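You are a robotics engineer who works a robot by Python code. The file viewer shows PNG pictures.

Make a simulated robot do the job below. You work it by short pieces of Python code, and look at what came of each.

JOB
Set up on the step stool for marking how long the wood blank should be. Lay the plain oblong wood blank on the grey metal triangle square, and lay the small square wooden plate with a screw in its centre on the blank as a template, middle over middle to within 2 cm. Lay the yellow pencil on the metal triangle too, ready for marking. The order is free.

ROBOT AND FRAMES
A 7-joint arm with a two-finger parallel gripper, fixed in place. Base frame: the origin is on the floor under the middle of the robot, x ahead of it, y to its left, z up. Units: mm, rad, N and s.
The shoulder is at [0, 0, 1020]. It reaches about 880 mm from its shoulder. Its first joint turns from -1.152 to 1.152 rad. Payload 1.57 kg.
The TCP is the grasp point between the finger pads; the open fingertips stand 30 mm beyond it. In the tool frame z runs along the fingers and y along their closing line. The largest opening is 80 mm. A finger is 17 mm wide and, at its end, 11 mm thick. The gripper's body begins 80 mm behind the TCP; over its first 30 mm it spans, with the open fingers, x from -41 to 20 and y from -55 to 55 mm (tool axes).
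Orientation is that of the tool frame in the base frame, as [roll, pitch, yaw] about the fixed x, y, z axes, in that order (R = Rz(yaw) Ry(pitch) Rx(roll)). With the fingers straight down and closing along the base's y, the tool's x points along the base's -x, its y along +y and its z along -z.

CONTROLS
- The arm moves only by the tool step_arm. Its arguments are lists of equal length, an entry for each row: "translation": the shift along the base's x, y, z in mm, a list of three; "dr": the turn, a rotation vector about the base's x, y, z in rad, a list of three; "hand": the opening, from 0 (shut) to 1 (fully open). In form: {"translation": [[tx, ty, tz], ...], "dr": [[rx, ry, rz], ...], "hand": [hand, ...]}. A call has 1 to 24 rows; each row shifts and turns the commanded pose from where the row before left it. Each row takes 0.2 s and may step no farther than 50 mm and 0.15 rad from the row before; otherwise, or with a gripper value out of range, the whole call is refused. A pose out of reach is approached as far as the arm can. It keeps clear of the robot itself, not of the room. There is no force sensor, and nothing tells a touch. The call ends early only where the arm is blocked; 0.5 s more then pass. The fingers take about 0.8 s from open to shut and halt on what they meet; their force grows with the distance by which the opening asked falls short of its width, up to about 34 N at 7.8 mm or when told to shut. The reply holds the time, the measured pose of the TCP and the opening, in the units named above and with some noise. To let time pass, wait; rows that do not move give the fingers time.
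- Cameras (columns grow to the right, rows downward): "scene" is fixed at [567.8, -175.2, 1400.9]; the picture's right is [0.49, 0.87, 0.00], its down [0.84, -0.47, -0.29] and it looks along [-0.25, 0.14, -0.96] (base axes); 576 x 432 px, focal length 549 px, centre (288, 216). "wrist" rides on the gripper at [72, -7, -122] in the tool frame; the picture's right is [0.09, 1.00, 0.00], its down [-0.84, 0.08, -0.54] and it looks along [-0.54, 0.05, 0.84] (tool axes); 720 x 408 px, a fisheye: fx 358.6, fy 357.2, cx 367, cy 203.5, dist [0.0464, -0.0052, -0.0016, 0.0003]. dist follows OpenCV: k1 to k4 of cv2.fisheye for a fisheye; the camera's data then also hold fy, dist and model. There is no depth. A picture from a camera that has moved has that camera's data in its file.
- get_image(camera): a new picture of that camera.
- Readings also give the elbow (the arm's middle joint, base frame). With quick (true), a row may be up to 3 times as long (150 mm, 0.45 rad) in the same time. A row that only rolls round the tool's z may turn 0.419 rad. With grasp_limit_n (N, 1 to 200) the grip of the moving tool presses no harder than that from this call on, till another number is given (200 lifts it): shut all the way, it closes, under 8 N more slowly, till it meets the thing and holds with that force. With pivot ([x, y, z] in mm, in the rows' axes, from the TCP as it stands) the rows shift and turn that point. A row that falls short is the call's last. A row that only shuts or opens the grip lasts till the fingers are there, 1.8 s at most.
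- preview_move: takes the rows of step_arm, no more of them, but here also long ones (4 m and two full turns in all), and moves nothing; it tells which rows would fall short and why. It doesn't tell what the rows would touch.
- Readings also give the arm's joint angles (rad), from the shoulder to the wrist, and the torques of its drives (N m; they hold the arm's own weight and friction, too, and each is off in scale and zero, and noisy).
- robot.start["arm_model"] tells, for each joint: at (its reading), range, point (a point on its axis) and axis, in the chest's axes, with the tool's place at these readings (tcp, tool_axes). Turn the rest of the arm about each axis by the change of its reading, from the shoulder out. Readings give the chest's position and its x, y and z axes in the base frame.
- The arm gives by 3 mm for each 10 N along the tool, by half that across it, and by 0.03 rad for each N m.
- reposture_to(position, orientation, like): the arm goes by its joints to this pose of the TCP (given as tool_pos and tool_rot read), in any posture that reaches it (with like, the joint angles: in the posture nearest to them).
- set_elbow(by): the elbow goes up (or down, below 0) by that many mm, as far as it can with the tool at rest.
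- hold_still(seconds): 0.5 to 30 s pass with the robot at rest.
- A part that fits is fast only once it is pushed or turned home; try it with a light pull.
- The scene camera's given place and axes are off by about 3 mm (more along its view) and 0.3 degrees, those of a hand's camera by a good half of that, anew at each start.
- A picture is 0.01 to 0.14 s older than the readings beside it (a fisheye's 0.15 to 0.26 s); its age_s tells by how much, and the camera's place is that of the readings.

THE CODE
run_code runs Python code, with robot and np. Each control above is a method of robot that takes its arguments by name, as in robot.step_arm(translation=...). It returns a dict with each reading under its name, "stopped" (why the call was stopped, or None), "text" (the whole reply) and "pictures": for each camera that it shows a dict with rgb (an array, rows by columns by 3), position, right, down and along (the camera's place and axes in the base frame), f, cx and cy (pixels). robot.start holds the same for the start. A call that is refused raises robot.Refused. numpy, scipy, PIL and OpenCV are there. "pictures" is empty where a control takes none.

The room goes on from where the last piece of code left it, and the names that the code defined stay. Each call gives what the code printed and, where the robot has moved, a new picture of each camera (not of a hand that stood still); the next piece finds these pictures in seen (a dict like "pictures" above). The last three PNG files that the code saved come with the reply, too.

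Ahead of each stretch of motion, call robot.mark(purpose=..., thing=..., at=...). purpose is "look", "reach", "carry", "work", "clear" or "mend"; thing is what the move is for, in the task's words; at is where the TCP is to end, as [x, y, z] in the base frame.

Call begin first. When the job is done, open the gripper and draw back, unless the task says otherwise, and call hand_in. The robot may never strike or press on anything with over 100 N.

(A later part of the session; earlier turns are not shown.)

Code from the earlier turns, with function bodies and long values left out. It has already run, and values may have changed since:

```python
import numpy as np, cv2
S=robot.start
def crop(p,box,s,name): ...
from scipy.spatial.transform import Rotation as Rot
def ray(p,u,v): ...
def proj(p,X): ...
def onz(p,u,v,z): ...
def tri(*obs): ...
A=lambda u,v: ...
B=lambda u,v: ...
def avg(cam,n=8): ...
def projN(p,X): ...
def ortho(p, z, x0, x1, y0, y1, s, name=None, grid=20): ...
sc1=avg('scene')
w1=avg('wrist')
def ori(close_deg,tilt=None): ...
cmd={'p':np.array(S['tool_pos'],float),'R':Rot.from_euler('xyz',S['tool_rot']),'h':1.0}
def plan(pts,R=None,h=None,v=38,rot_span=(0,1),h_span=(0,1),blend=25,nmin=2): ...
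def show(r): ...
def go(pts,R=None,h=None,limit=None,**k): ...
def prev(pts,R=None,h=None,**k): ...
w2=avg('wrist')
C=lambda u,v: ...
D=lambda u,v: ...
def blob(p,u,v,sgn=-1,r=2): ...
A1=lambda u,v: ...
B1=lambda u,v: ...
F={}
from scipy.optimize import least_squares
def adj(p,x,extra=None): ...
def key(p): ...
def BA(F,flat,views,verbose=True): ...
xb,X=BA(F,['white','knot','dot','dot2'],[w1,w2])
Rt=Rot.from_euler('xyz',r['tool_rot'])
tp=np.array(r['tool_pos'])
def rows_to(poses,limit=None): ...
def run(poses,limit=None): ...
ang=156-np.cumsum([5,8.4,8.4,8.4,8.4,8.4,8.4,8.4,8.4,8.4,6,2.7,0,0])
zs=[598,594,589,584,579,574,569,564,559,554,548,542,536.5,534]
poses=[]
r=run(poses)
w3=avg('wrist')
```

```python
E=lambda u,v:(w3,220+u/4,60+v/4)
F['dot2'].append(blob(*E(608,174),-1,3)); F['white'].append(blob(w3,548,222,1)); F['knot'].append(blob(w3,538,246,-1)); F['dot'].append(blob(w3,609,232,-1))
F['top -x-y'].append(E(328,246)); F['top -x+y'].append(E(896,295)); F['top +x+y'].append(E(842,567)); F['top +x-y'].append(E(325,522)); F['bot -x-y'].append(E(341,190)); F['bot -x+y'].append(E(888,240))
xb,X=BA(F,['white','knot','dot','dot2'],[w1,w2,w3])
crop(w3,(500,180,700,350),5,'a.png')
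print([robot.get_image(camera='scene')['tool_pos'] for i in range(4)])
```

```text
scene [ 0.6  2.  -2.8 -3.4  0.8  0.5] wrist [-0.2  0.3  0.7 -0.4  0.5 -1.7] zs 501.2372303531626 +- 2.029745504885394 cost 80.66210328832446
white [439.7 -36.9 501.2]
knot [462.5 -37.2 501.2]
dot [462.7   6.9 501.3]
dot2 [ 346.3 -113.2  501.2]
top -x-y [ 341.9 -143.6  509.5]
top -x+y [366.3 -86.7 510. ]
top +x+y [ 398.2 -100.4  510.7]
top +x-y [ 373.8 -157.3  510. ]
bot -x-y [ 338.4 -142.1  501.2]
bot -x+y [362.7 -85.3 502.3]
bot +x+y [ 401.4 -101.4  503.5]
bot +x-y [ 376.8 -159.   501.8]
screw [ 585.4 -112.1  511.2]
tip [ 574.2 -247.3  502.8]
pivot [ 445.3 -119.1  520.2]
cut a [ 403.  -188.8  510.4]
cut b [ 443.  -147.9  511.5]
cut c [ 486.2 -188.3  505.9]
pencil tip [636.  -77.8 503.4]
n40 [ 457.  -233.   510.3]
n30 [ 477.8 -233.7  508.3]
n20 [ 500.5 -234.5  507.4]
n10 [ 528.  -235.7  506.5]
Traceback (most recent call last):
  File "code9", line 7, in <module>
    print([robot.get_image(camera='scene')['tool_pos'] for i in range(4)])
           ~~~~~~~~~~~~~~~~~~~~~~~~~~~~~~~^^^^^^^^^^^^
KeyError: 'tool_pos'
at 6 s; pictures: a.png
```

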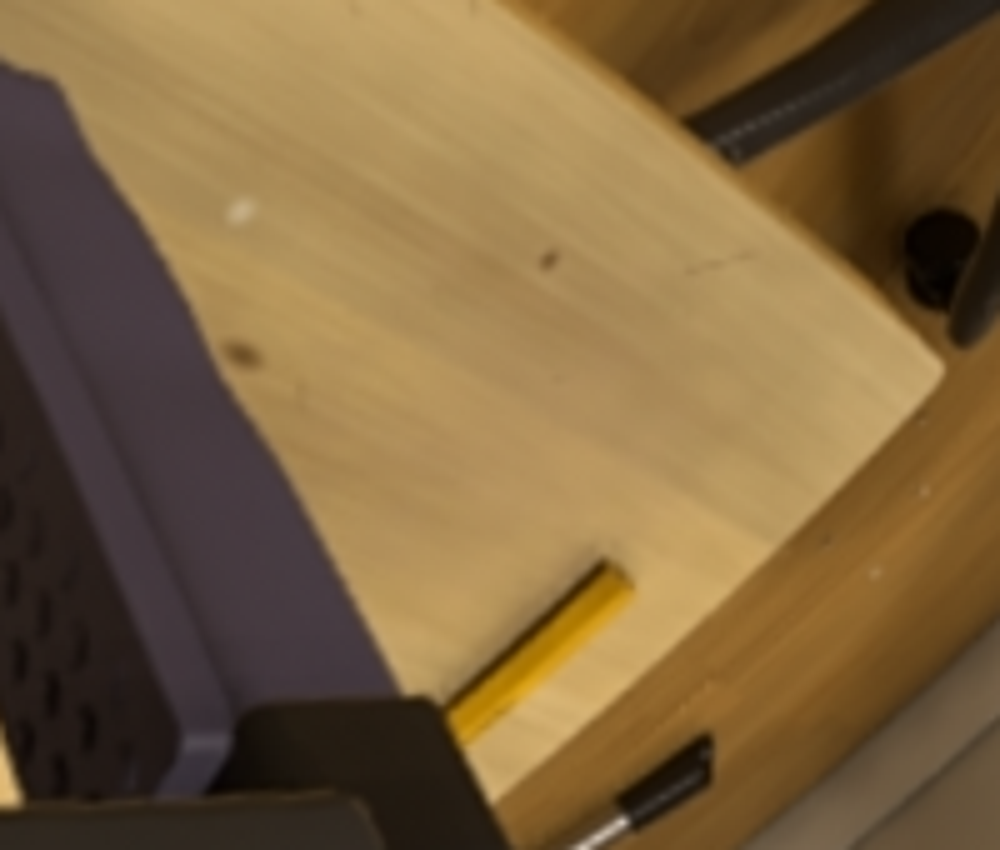

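```python
F['knot'][-1]=blob(w3,548.5,251,-1,3)
xb,X=BA(F,['white','knot','dot','dot2'],[w1,w2,w3],verbose=False)
for n in ['cut a','cut b','cut c','n40','n30','n20','n10','tip','pivot','screw']: print(n,X[n])
r=run([(cmd['p'],cmd['R'],0)],limit=12)
w4=avg('wrist',4); crop(w4,(220,60,520,260),4,'a.png')
```

```text
scene [ 0.7  1.9 -2.5 -3.3  0.8  0.3] wrist [-0.   0.5  0.9  0.2  0.1 -1.7] zs 501.3652831758639 +- 2.0930857913500436 cost 21.722348976045957
cut a [ 403.  -188.6  510.4]
cut b [ 442.9 -147.8  511.6]
cut c [ 486.2 -188.1  506.1]
n40 [ 457.  -232.7  510.5]
n30 [ 477.8 -233.5  508.5]
n20 [ 500.5 -234.3  507.6]
n10 [ 528.  -235.4  506.7]
tip [ 574.1 -247.1  503. ]
pivot [ 445.2 -119.   520.3]
screw [ 585.3 -111.9  511.4]
t 7.9 pos [369.6, -122.3, 533.6] cmd [ 368.3 -121.9  534. ] rot err(mrad) [1.3 1.6 0.1] w 61.6 stopped None
 q [0.319, 1.143, 0.562, 1.389, -0.007, 0.049, 0.094] tau [-0.6, -10.79, -4.71, -2.14, 0.08, 0.19, -0.05]
at 8 s; pictures: scene, wrist, a.png
```

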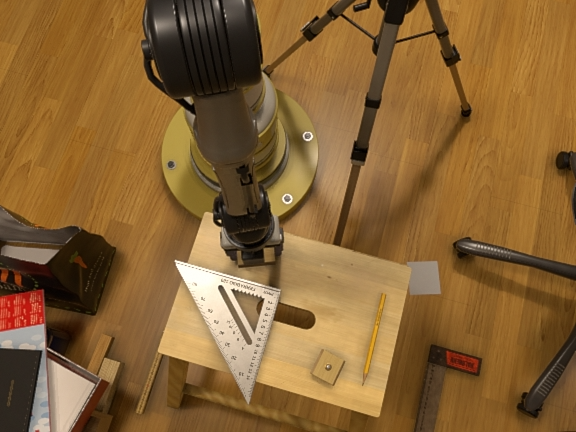

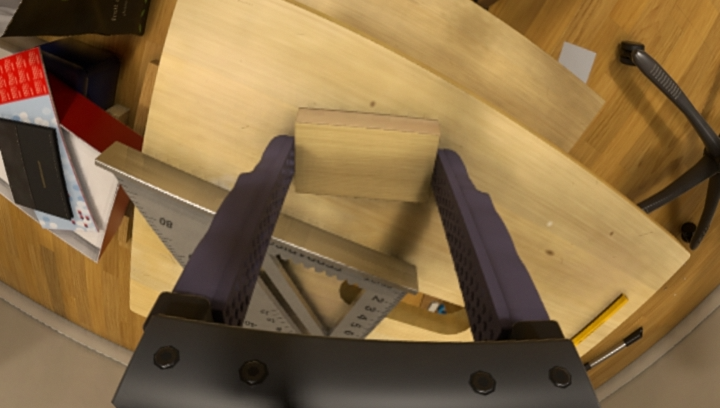

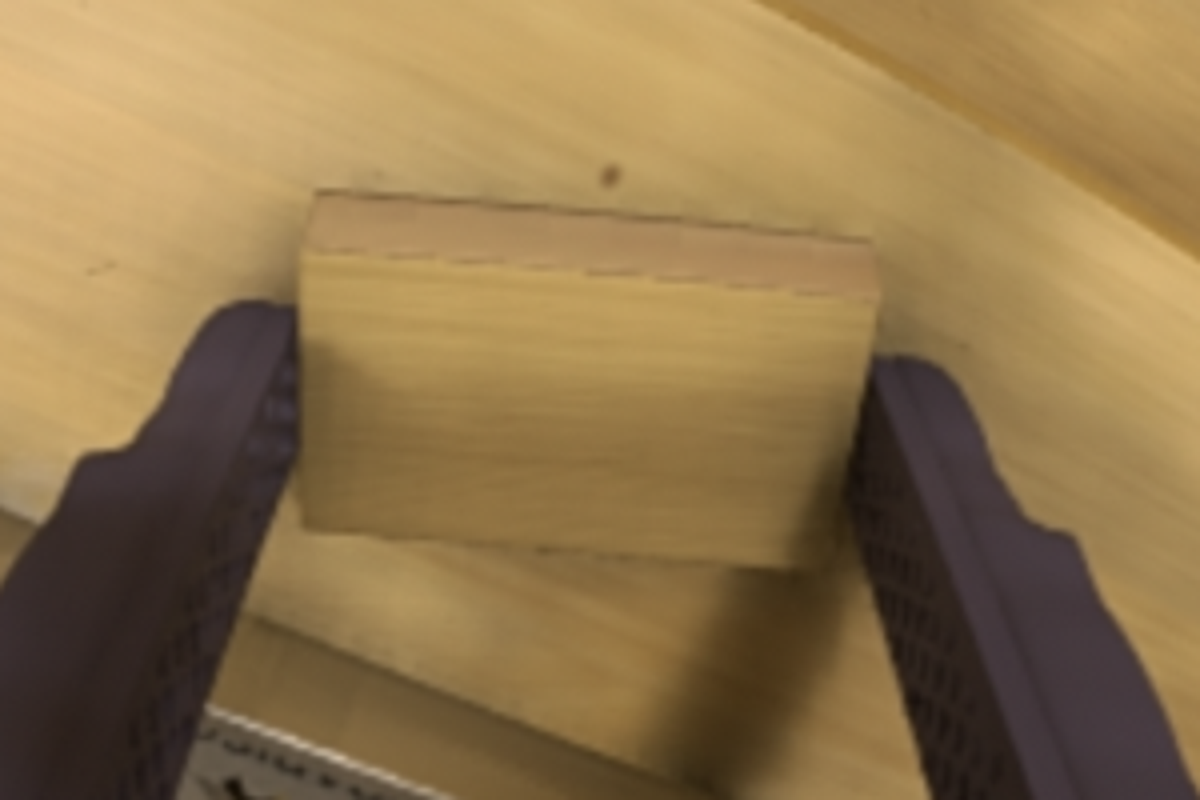

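```python
TILT=[0.04,0.04,0]
pts=[(368.3,-121.9,582),(430,-221,582),(430,-221,543.5)]
prev(pts,ori(0,TILT),v=25,rot_span=(.05,.92),blend=30)
robot.mark(purpose='carry',thing='wood blank',at=[430,-221,543.5])
r=go(pts,ori(0,TILT),v=25,rot_span=(.05,.92),blend=30)
w5=avg('wrist',4); crop(w5,(220,30,520,260),4,'a.png')
```

```text
14 every row is in reach
14 rows
t 11.2 pos [431.5, -219.4, 543.1] cmd [ 430.  -221.   543.5] rot err(mrad) [ 1.  -1.4 -1.1] w 61.6 stopped None
 q [0.478, 1.311, 0.349, 1.1, 0.042, 0.435, 1.056] tau [-0.41, -13.07, -6.16, -3.19, 0.06, 0.13, -0.08]
at 11 s; pictures: scene, wrist, a.png
```

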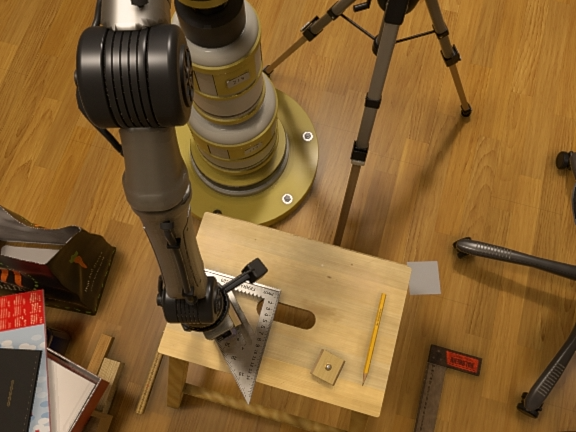

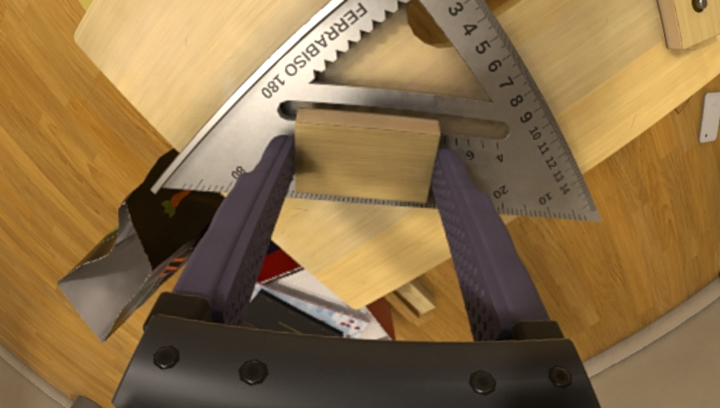

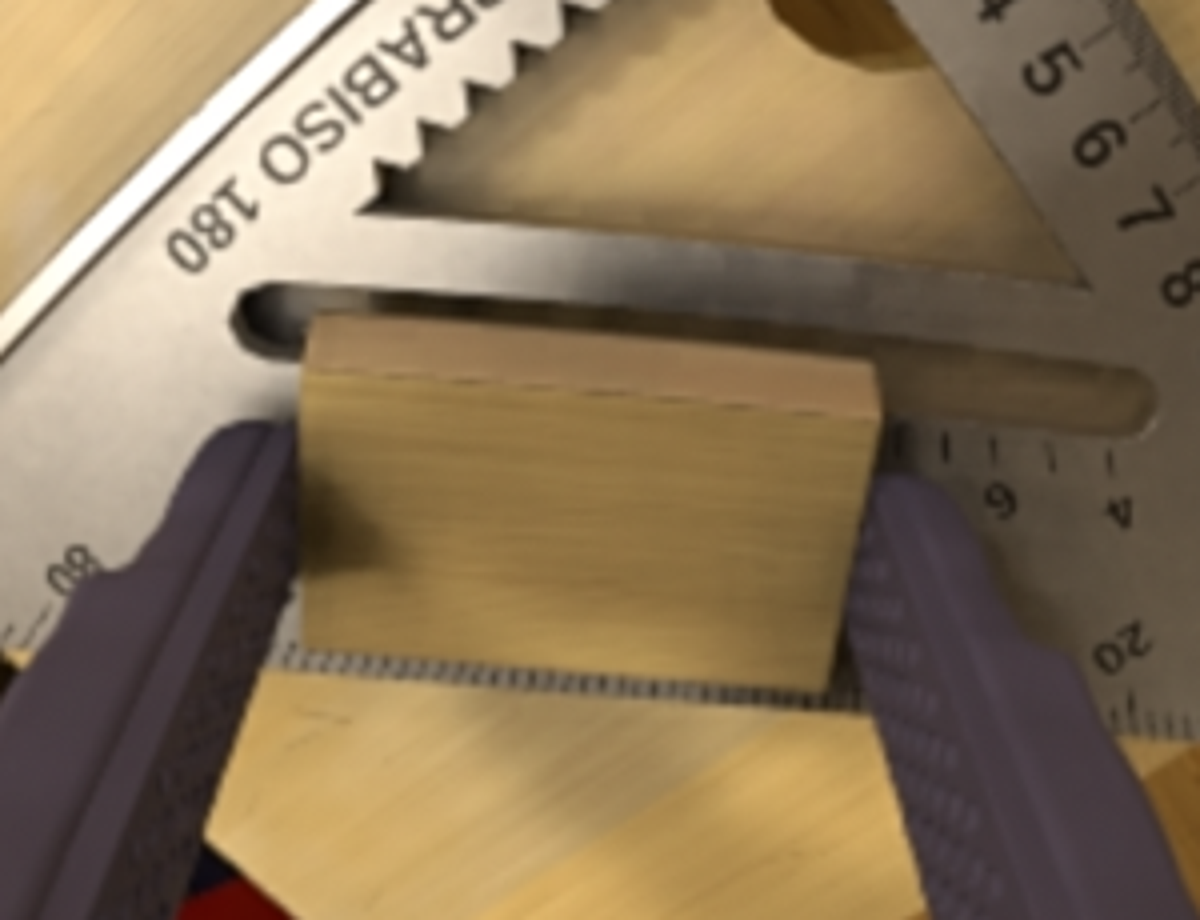

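```python
G=lambda u,v:(w5,220+u/4,30+v/4)
F['cut a'].append(G(354,212)); F['cut c'].append(G(1092,291)); F['n20'].append(G(1122,648))
F['r5']=[A1(458,484),D(587,452),G(1053,68)]; F['r6']=[A1(451,508),D(538,428),G(1098,143)]; F['r7']=[A1(445,533),D(488,407),G(1147,213)]
F['s6']=[D(433,185),G(1001,499)]; F['s4']=[D(369,229),G(1120,512),A1(371,594)]; F['180']=[D(1014,50),G(186,252)]
xb,X=BA(F,['white','knot','dot','dot2'],[w1,w2,w3,w5],verbose=False)
nm=['cut a','cut b','cut c','n40','n30','n20','n10','tip','r5','r6','r7','s6','s4','180']
P=np.array([X[n] for n in nm]); co=np.linalg.lstsq(np.c_[P[:,0]-430,P[:,1]+220,np.ones(len(P))],P[:,2],rcond=None)[0]
print(co*[1000,1000,1]); 
for n in nm: print(n,X[n],round(X[n][2]-co@[X[n][0]-430,X[n][1]+220,1],1))
sa=adj(sc1,xb)
_=ortho(sa,510,510,650,-160,40,6,'a.png',grid=10)
_=ortho(adj(w2,xb),510,540,630,-160,-60,8,'b.png',grid=10)
```

```text
scene [ 1.1  1.5 -0.9 -2.8  1.5  1.1] wrist [ 1.   1.8  0.9  0.5 -0.3 -1.4] zs 503.141394716736 +- 2.44623510010668 cost 31.240676058033827
[-51.3  20.3 513.5]
cut a [ 401.9 -186.9  515.4] -0.2
cut b [ 442.7 -146.3  513.5] -0.8
cut c [ 484.8 -187.1  509.6] -1.7
n40 [ 456.6 -231.   512.5] 0.6
n30 [ 477.3 -231.7  510.6] -0.2
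n20 [ 500.2 -232.6  509.5] -0.1
n10 [ 527.4 -233.7  508.8] 0.6
tip [ 573.3 -245.4  505.2] -0.4
r5 [ 474.1 -162.9  513.5] 1.1
r6 [ 480.8 -170.1  512.7] 0.8
r7 [ 488.4 -177.   511.7] 0.4
s6 [ 479.  -213.9  510.9] -0.2
s4 [ 494.5 -213.6  510.4] 0.1
180 [ 383.3 -192.2  516.5] 0.1
at 11 s; pictures: a.png, b.png
```

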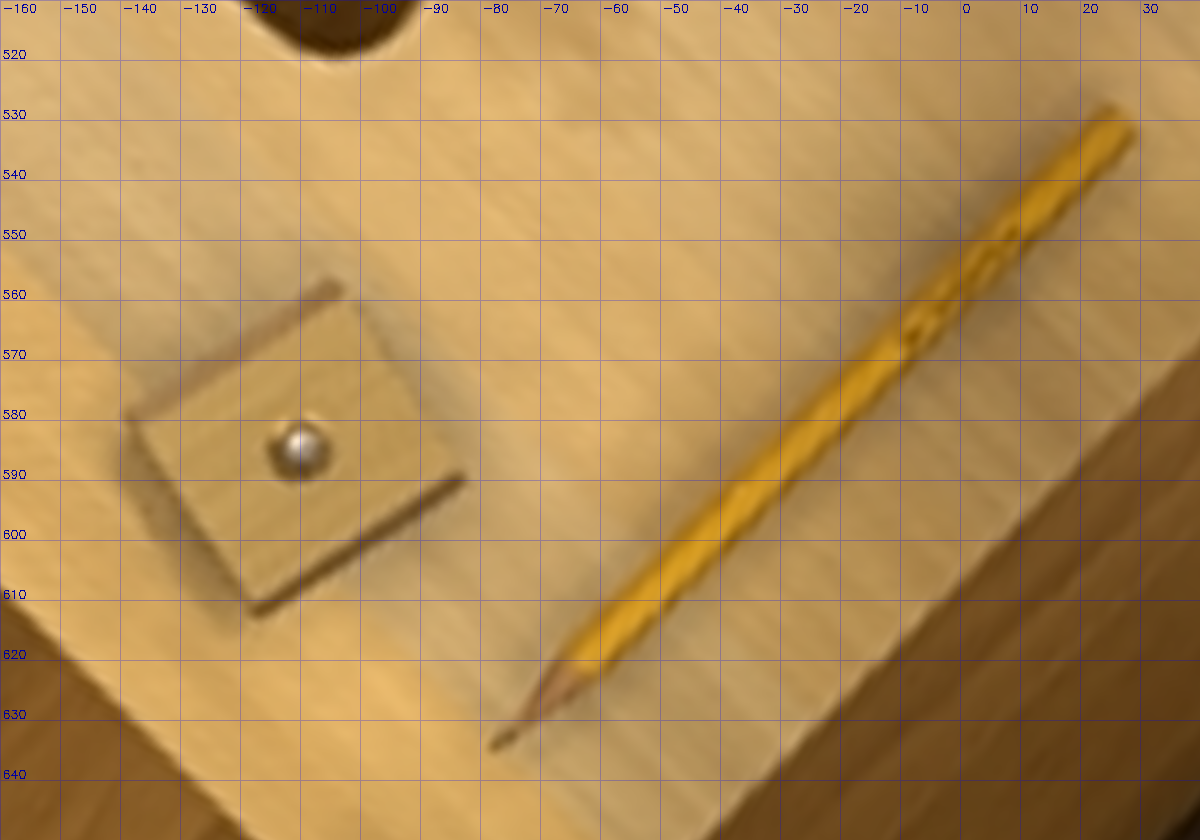

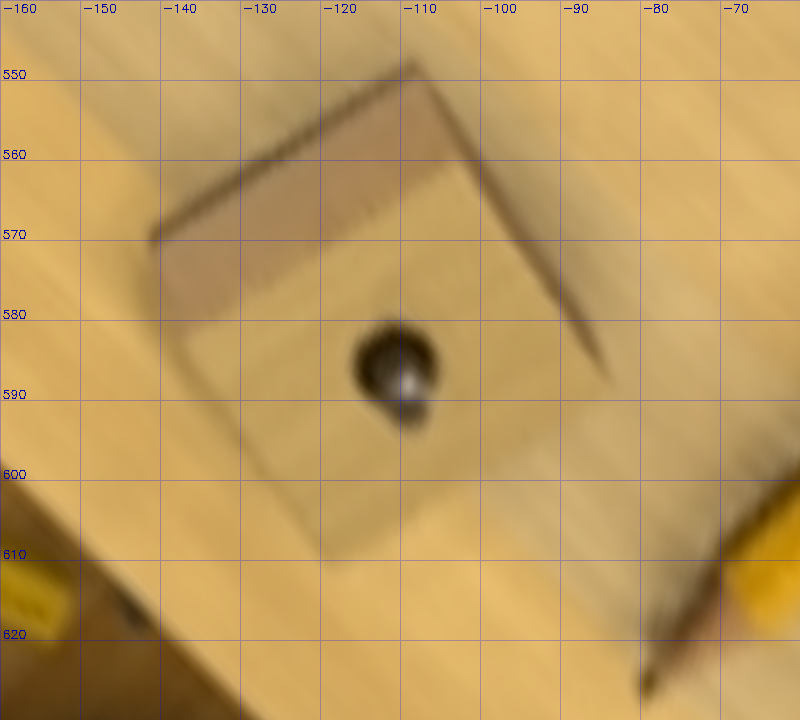

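```python
robot.mark(purpose='clear',thing='wood blank',at=[430,-221,585])
r=run([(cmd['p'],cmd['R'],.93)])
pts=[(431,-222,590),(584,-110.5,590),(584,-110.5,534)]
rows,(p,R,h)=plan(pts,ori(-58),.75,v=36,rot_span=(.12,.85),h_span=(.2,.7),blend=35)
print(len(rows['hand']),robot.preview_move(**rows)['text'])
robot.mark(purpose='reach',thing='small square wooden plate',at=[584,-110.5,534])
r=go(pts,ori(-58),.75,v=36,rot_span=(.12,.85),h_span=(.2,.7),blend=35)
w6=avg('wrist',4); crop(w6,(220,60,520,260),4,'a.png')
sc2=avg('scene',4); crop(sc2,(160,240,300,410),6,'b.png')
```

```text
t 11.7 pos [431.6, -219.6, 543.4] cmd [ 430.  -221.   543.5] rot err(mrad) [ 0.  -1.4 -1.1] w 74.4 stopped None
 q [0.478, 1.311, 0.349, 1.1, 0.042, 0.435, 1.056] tau [-0.55, -12.5, -6.12, -3.33, 0.07, 0.22, -0.05]
14 every row is in reach
14 rows
t 15.3 pos [584.9, -109.3, 533.0] cmd [ 584.  -110.5  534. ] rot err(mrad) [-0.6  2.  -5.5] w 61.4 stopped None
 q [0.187, 1.747, 0.028, 0.508, 0.002, 0.86, 2.4] tau [-0.35, -13.74, -7.45, -4.85, 0.04, 0.1, -0.05]
at 15 s; pictures: scene, wrist, a.png, b.png
```

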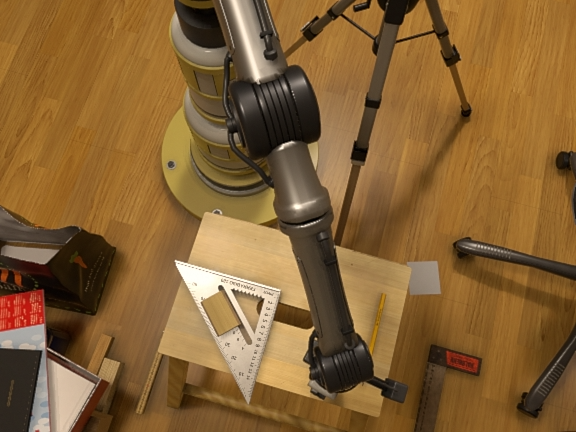

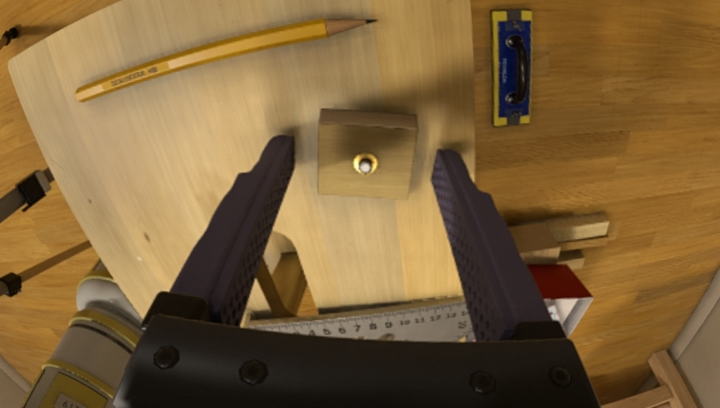

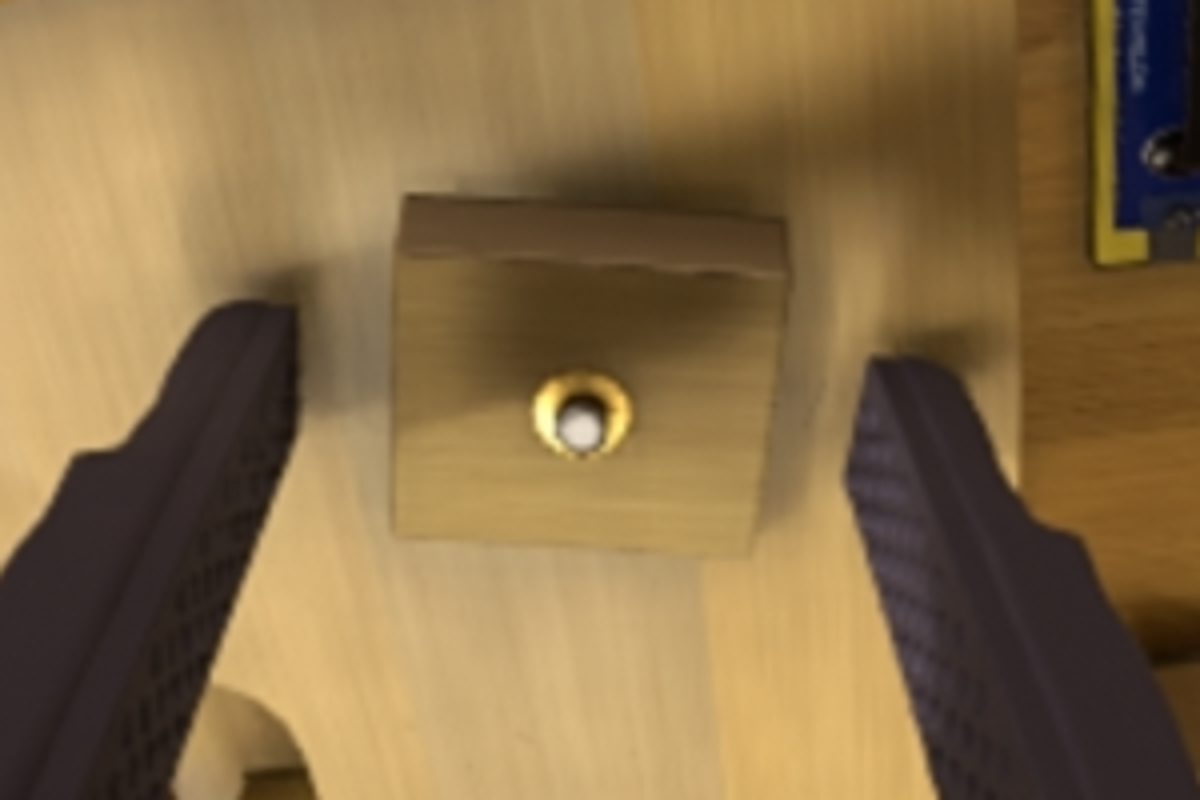

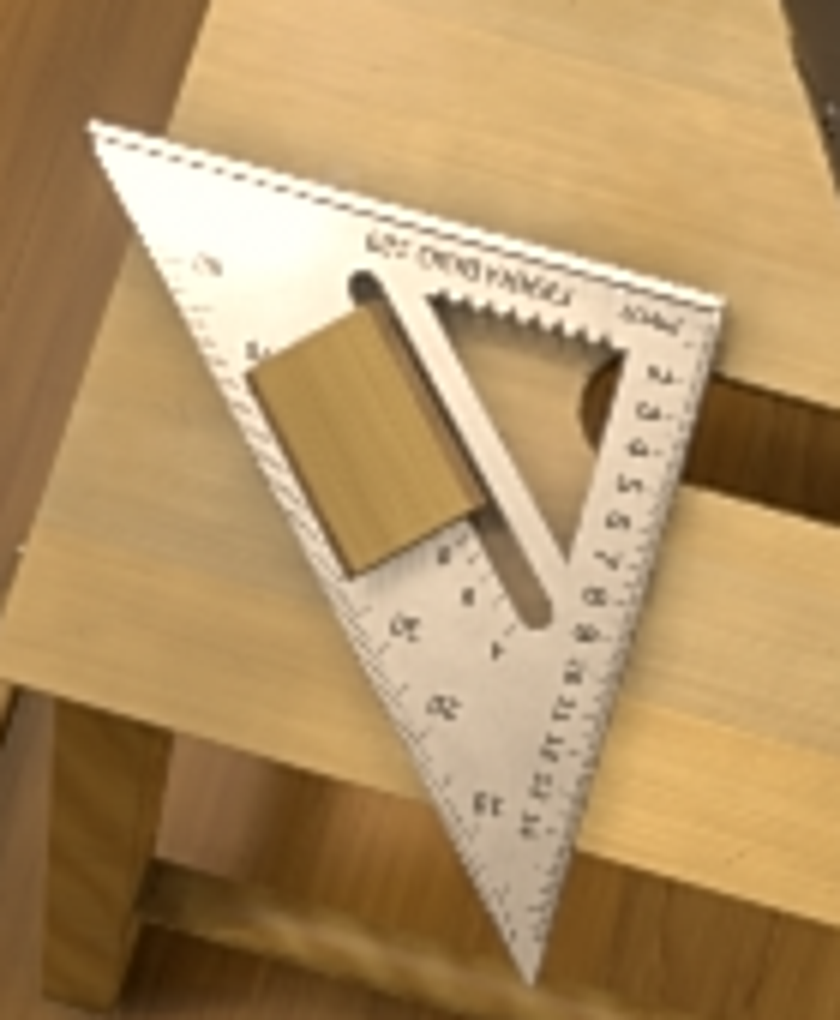

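```python
r=run([(cmd['p'],cmd['R'],0)],limit=12)
w7=avg('wrist',3); crop(w7,(220,60,520,260),4,'b.png')
assert 36<r['width']<45
pts=[(584,-110.5,588),(431,-222,588),(430.3,-221.3,552.5)]
prev(pts,ori(0,TILT),v=30,rot_span=(.08,.88),blend=30)
robot.mark(purpose='carry',thing='small square wooden plate',at=[430.3,-221.3,552.5])
r=go(pts,ori(0,TILT),v=30,rot_span=(.08,.88),blend=30)
w8=avg('wrist',4); crop(w8,(220,60,520,260),4,'a.png')
```

```text
t 17.2 pos [584.8, -109.4, 532.9] cmd [ 584.  -110.5  534. ] rot err(mrad) [-0.6  2.  -5.5] w 41.6 stopped None
 q [0.187, 1.747, 0.028, 0.508, 0.002, 0.86, 2.4] tau [-0.57, -13.77, -7.73, -5.0, 0.07, 0.18, -0.03]
13 every row is in reach
13 rows
t 20.2 pos [432.3, -222.5, 552.3] cmd [ 430.3 -221.3  552.5] rot err(mrad) [ 0.   0.6 -2. ] w 41.6 stopped None
 q [0.482, 1.278, 0.379, 1.086, 0.038, 0.457, 1.056] tau [-0.76, -12.4, -6.34, -3.54, 0.02, 0.24, 0.01]
at 20 s; pictures: scene, wrist, b.png, a.png
```

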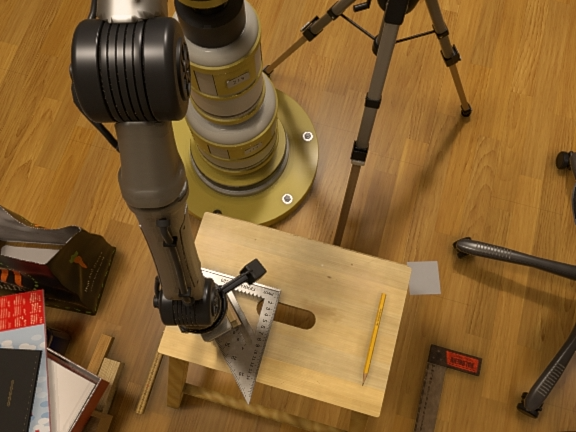

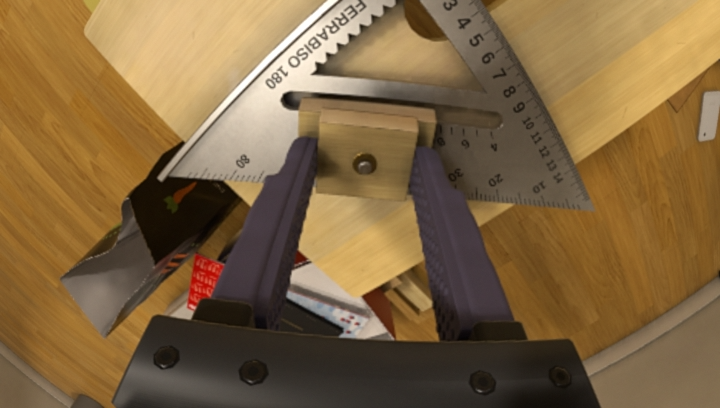

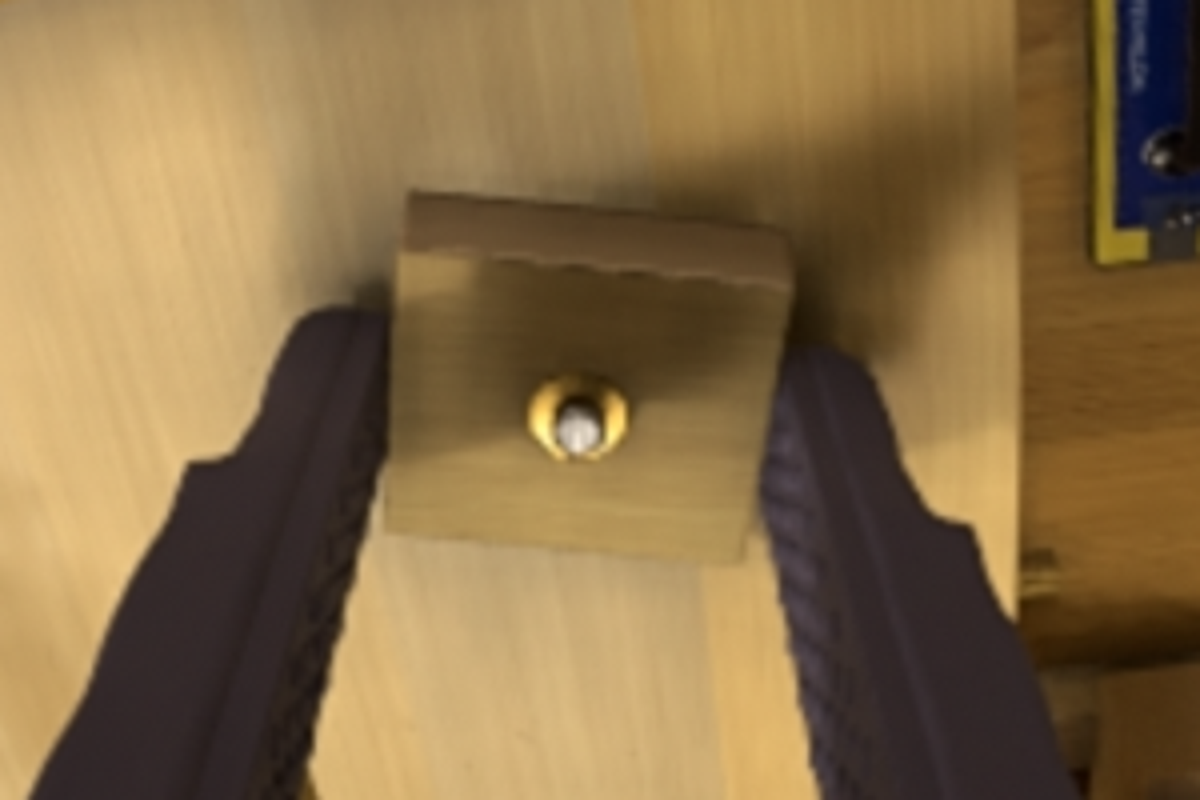

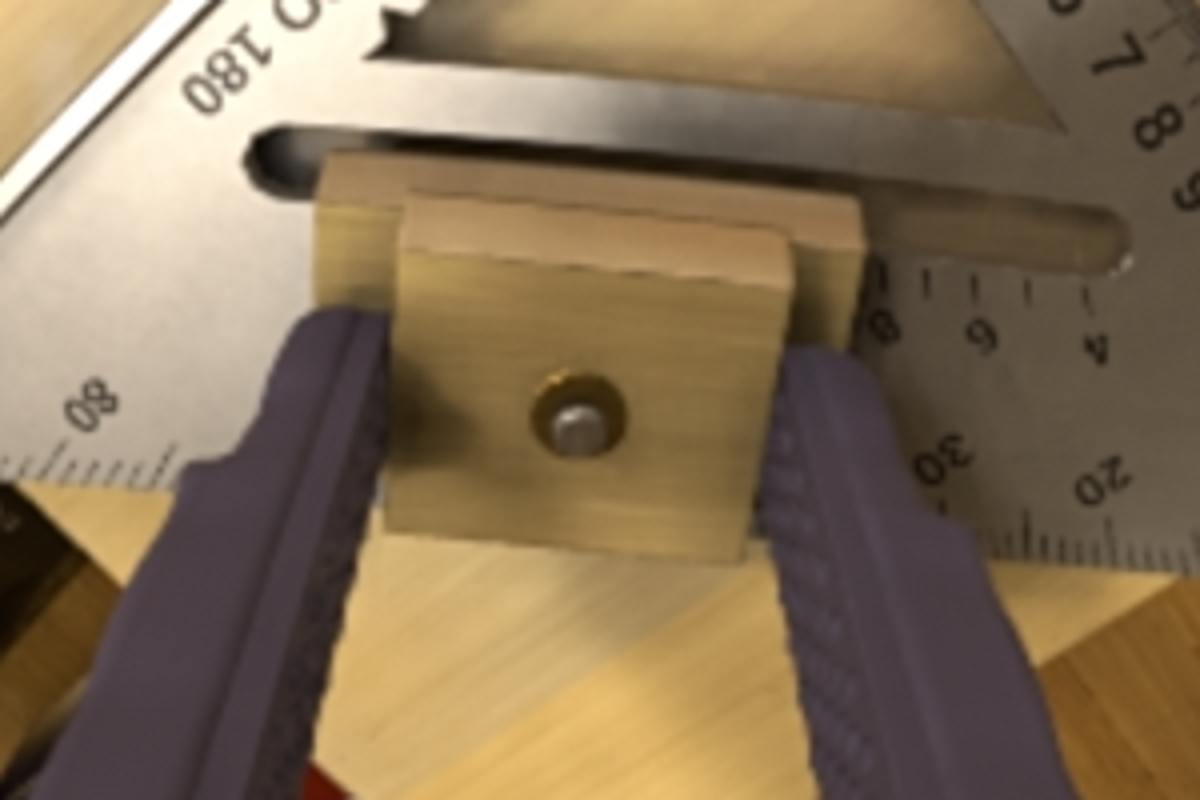

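```python
xb0=xb
print('pencil ends scene',onz(adj(sc1,xb),150+934/4,200+374/4,506),onz(adj(sc1,xb),150+850/4,200+743/4,505))
print('pencil ends wrist',onz(adj(w6,xb),78,95,505),onz(adj(w6,xb),377,20.5,505))
robot.mark(purpose='clear',thing='small square wooden plate',at=[431,-222,595])
r=run([(cmd['p'],cmd['R'],.68)])
pts=[(431.5,-222.5,600),(578.5,-24.5,590),(578.5,-24.5,533.8)]
kw=dict(v=38,rot_span=(.12,.85),h_span=(.2,.7),blend=35)
prev(pts,ori(45.5),.42,**kw)
robot.mark(purpose='reach',thing='yellow pencil',at=[578.5,-24.5,533.8])
r=go(pts,ori(45.5),.42,**kw)
w9=avg('wrist',4); crop(w9,(220,20,520,300),4,'a.png')
sc3=avg('scene',4); crop(sc3,(160,240,300,410),6,'b.png')
```

```text
pencil ends scene [528.8  27.7 506. ] [635.2 -77.2 505. ]
pencil ends wrist [527.1  30.8 505. ] [635.3 -78.4 505. ]
t 20.8 pos [432.3, -222.5, 552.3] cmd [ 430.3 -221.3  552.5] rot err(mrad) [-1.   1.6  0.1] w 54.5 stopped None
 q [0.482, 1.278, 0.379, 1.086, 0.038, 0.457, 1.056] tau [-0.58, -12.42, -6.23, -3.44, 0.08, 0.21, -0.04]
13 every row is in reach
13 rows
t 23.8 pos [577.0, -22.2, 532.8] cmd [578.5 -24.5 533.8] rot err(mrad) [ 2.4  1.8 -3.9] w 33.4 stopped None
 q [0.038, 1.609, 0.15, 0.644, 0.003, 0.742, 0.738] tau [-0.29, -13.72, -7.23, -4.6, 0.08, 0.08, -0.06]
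at 24 s; pictures: scene, wrist, a.png, b.png
```

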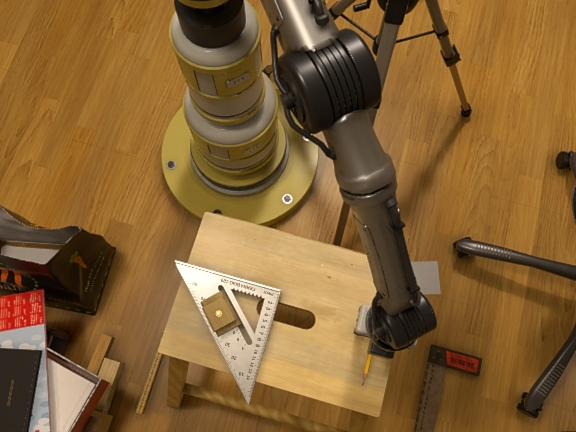

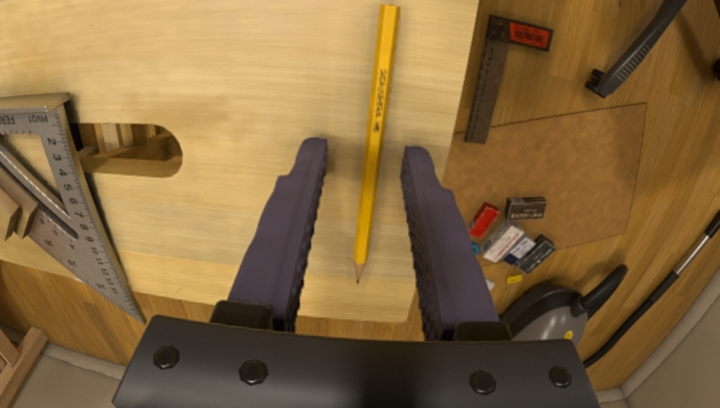

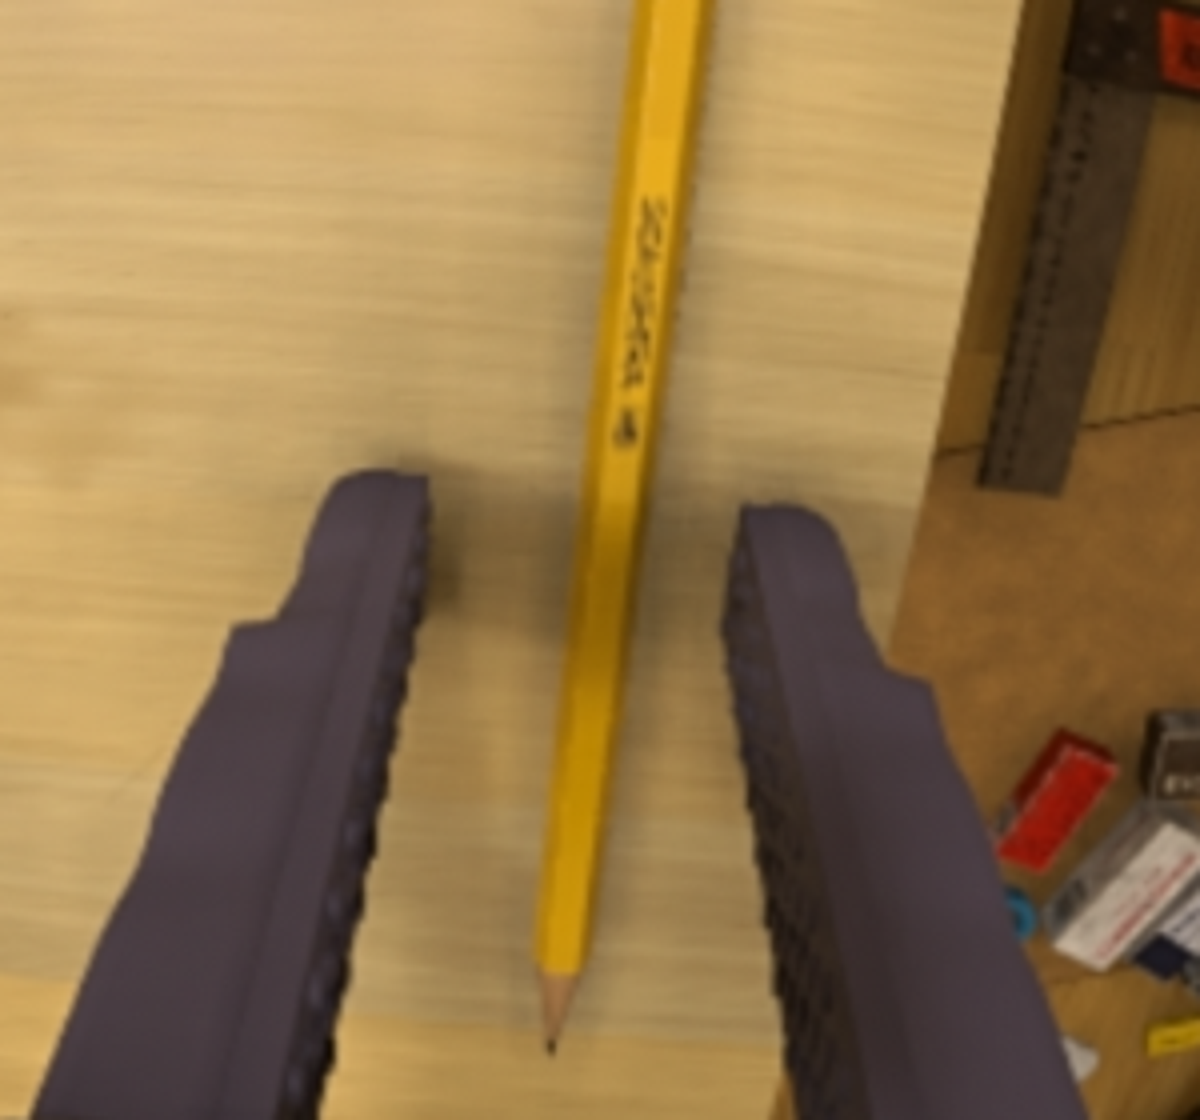

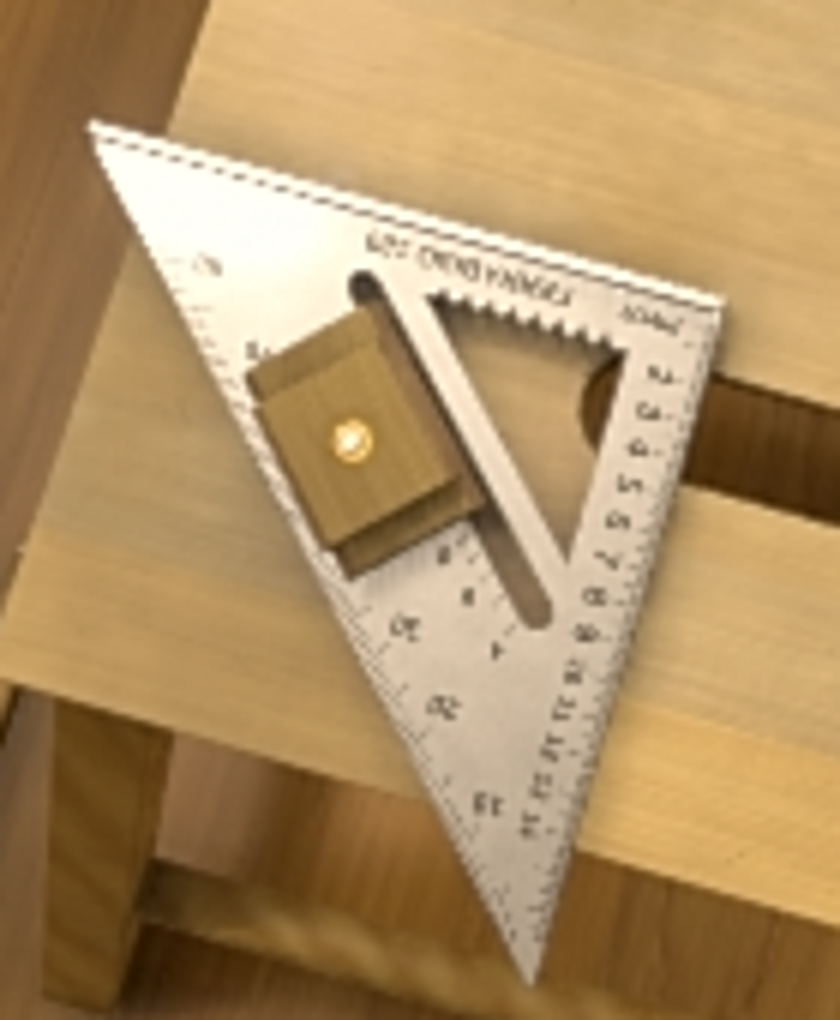

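```python
def intool(p,u,v,h):
    o,d=ray(p,u,v); M=np.array([p['right'],p['down'],p['along']]); dc=M@d
    Mt=np.array([[0.0925,0.9957,0],[-0.8364,0.0777,-0.5425],[-0.5402,0.0501,0.8401]])
    dt=dc@Mt; ot=np.array([72.6,-6.5,-122.3]); return ot+dt*(h-ot[2])/dt[2]
print(S['pictures']['wrist']['right'])
for h in (28,30,32,34):
    print(h,'blank',np.linalg.norm(intool(w4,220+318/4,60+190/4,h)-intool(w4,220+872/4,60+240/4,h)).round(1),
      'plate',np.linalg.norm(intool(w7,220+410/4,60+190/4,h)-intool(w7,220+790/4,60+229/4,h)).round(1),
      'tips',np.linalg.norm(intool(w9,220+429/4,20+477/4,h)-intool(w9,220+742/4,20+506/4,h)).round(1))
print('tips',intool(w9,220+429/4,20+477/4,30),intool(w9,220+742/4,20+506/4,30),intool(w9,220+429/4,20+590/4,30),intool(w9,220+722/4,20+620/4,30))
print('pencil',intool(w9,390.5,5,28),intool(w9,220+607/4,20+560/4,28),intool(w9,220+551/4,20+1054/4,28))
```

```text
[-0.1  1.  -0. ]
28 blank 61.3 plate 41.8 tips 35.7
30 blank 62.1 plate 42.4 tips 36.2
32 blank 62.9 plate 42.9 tips 36.7
34 blank 63.7 plate 43.5 tips 37.2
tips [  8.  -18.8  30. ] [ 7.7 17.4 30. ] [ -6.6 -18.2  30. ] [-7.5 17.2 30. ]
pencil [69.8  3.  28. ] [ 0.2  2.4 28. ] [-81.1   2.3  28. ]
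at 24 s; pictures: none, as the robot has not moved
```

```python
p=cmd['p']+[2,2,-.3]
r=run([(p,cmd['R'],.27),(p,cmd['R'],0)],limit=10)
w10=avg('wrist',3); crop(w10,(220,0,520,300),3,'a.png')
```

```text
t 25.8 pos [579.0, -20.5, 532.7] cmd [580.5 -22.5 533.5] rot err(mrad) [ 3.1  2.6 -3.9] w 7.2 stopped None
 q [0.037, 1.628, 0.136, 0.621, 0.003, 0.761, 0.742] tau [-0.57, -13.61, -7.31, -4.62, 0.05, 0.18, -0.03]
at 26 s; pictures: scene, wrist, a.png
```

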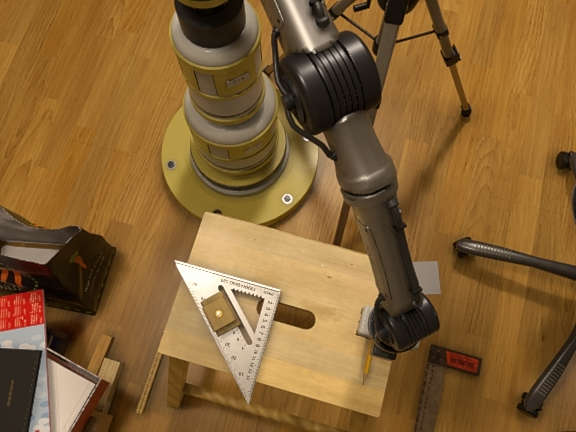

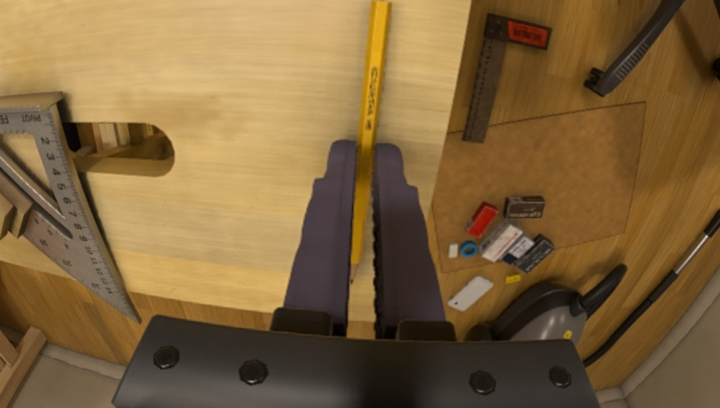

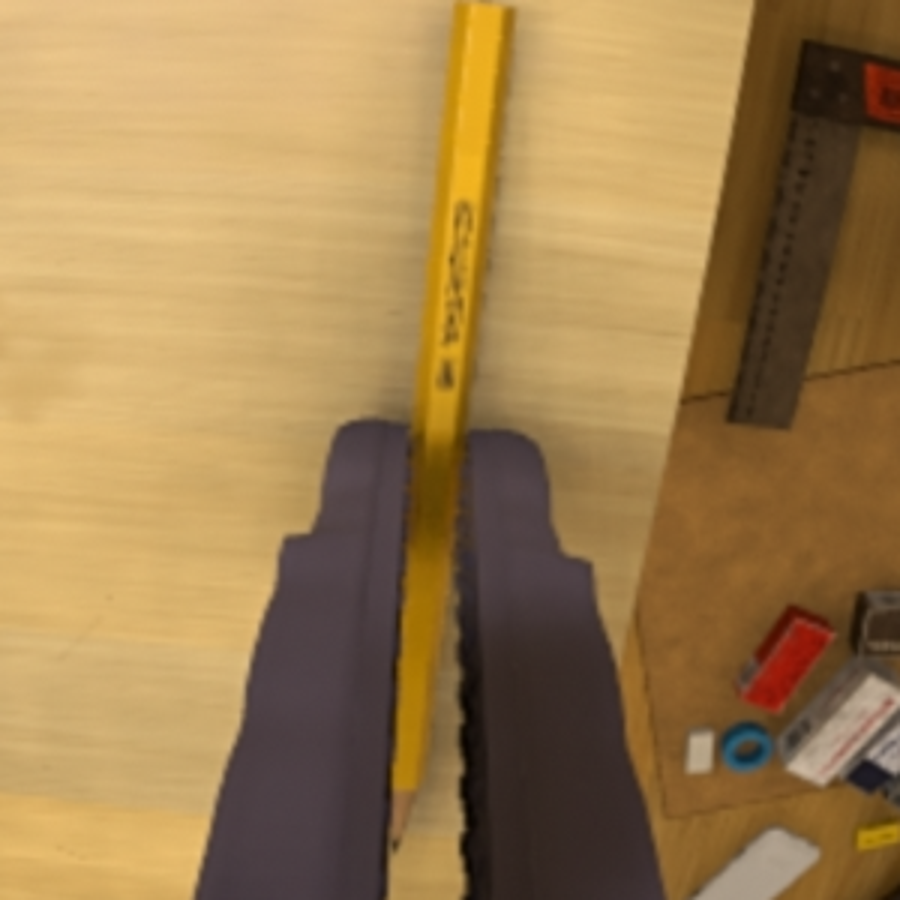

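```python
pts=[(580.5,-22.5,580),(495.6,-186.4,580),(495.6,-186.4,542)]
kw=dict(v=30,rot_span=(.15,.85),blend=28)
prev(pts,ori(45.2,TILT),**kw)
robot.mark(purpose='carry',thing='yellow pencil',at=[495.6,-186.4,542])
r=go(pts,ori(45.2,TILT),**kw)
w11=avg('wrist',4); crop(w11,(220,0,520,300),4,'a.png')
```

```text
12 every row is in reach
12 rows
t 28.6 pos [496.3, -186.3, 541.3] cmd [ 495.6 -186.4  542. ] rot err(mrad) [-2.4  3.  -5.5] w 7.2 stopped None
 q [0.367, 1.429, 0.288, 0.853, 0.033, 0.625, 0.394] tau [-0.52, -12.22, -6.73, -4.37, 0.11, 0.04, -0.07]
at 29 s; pictures: scene, wrist, a.png
```

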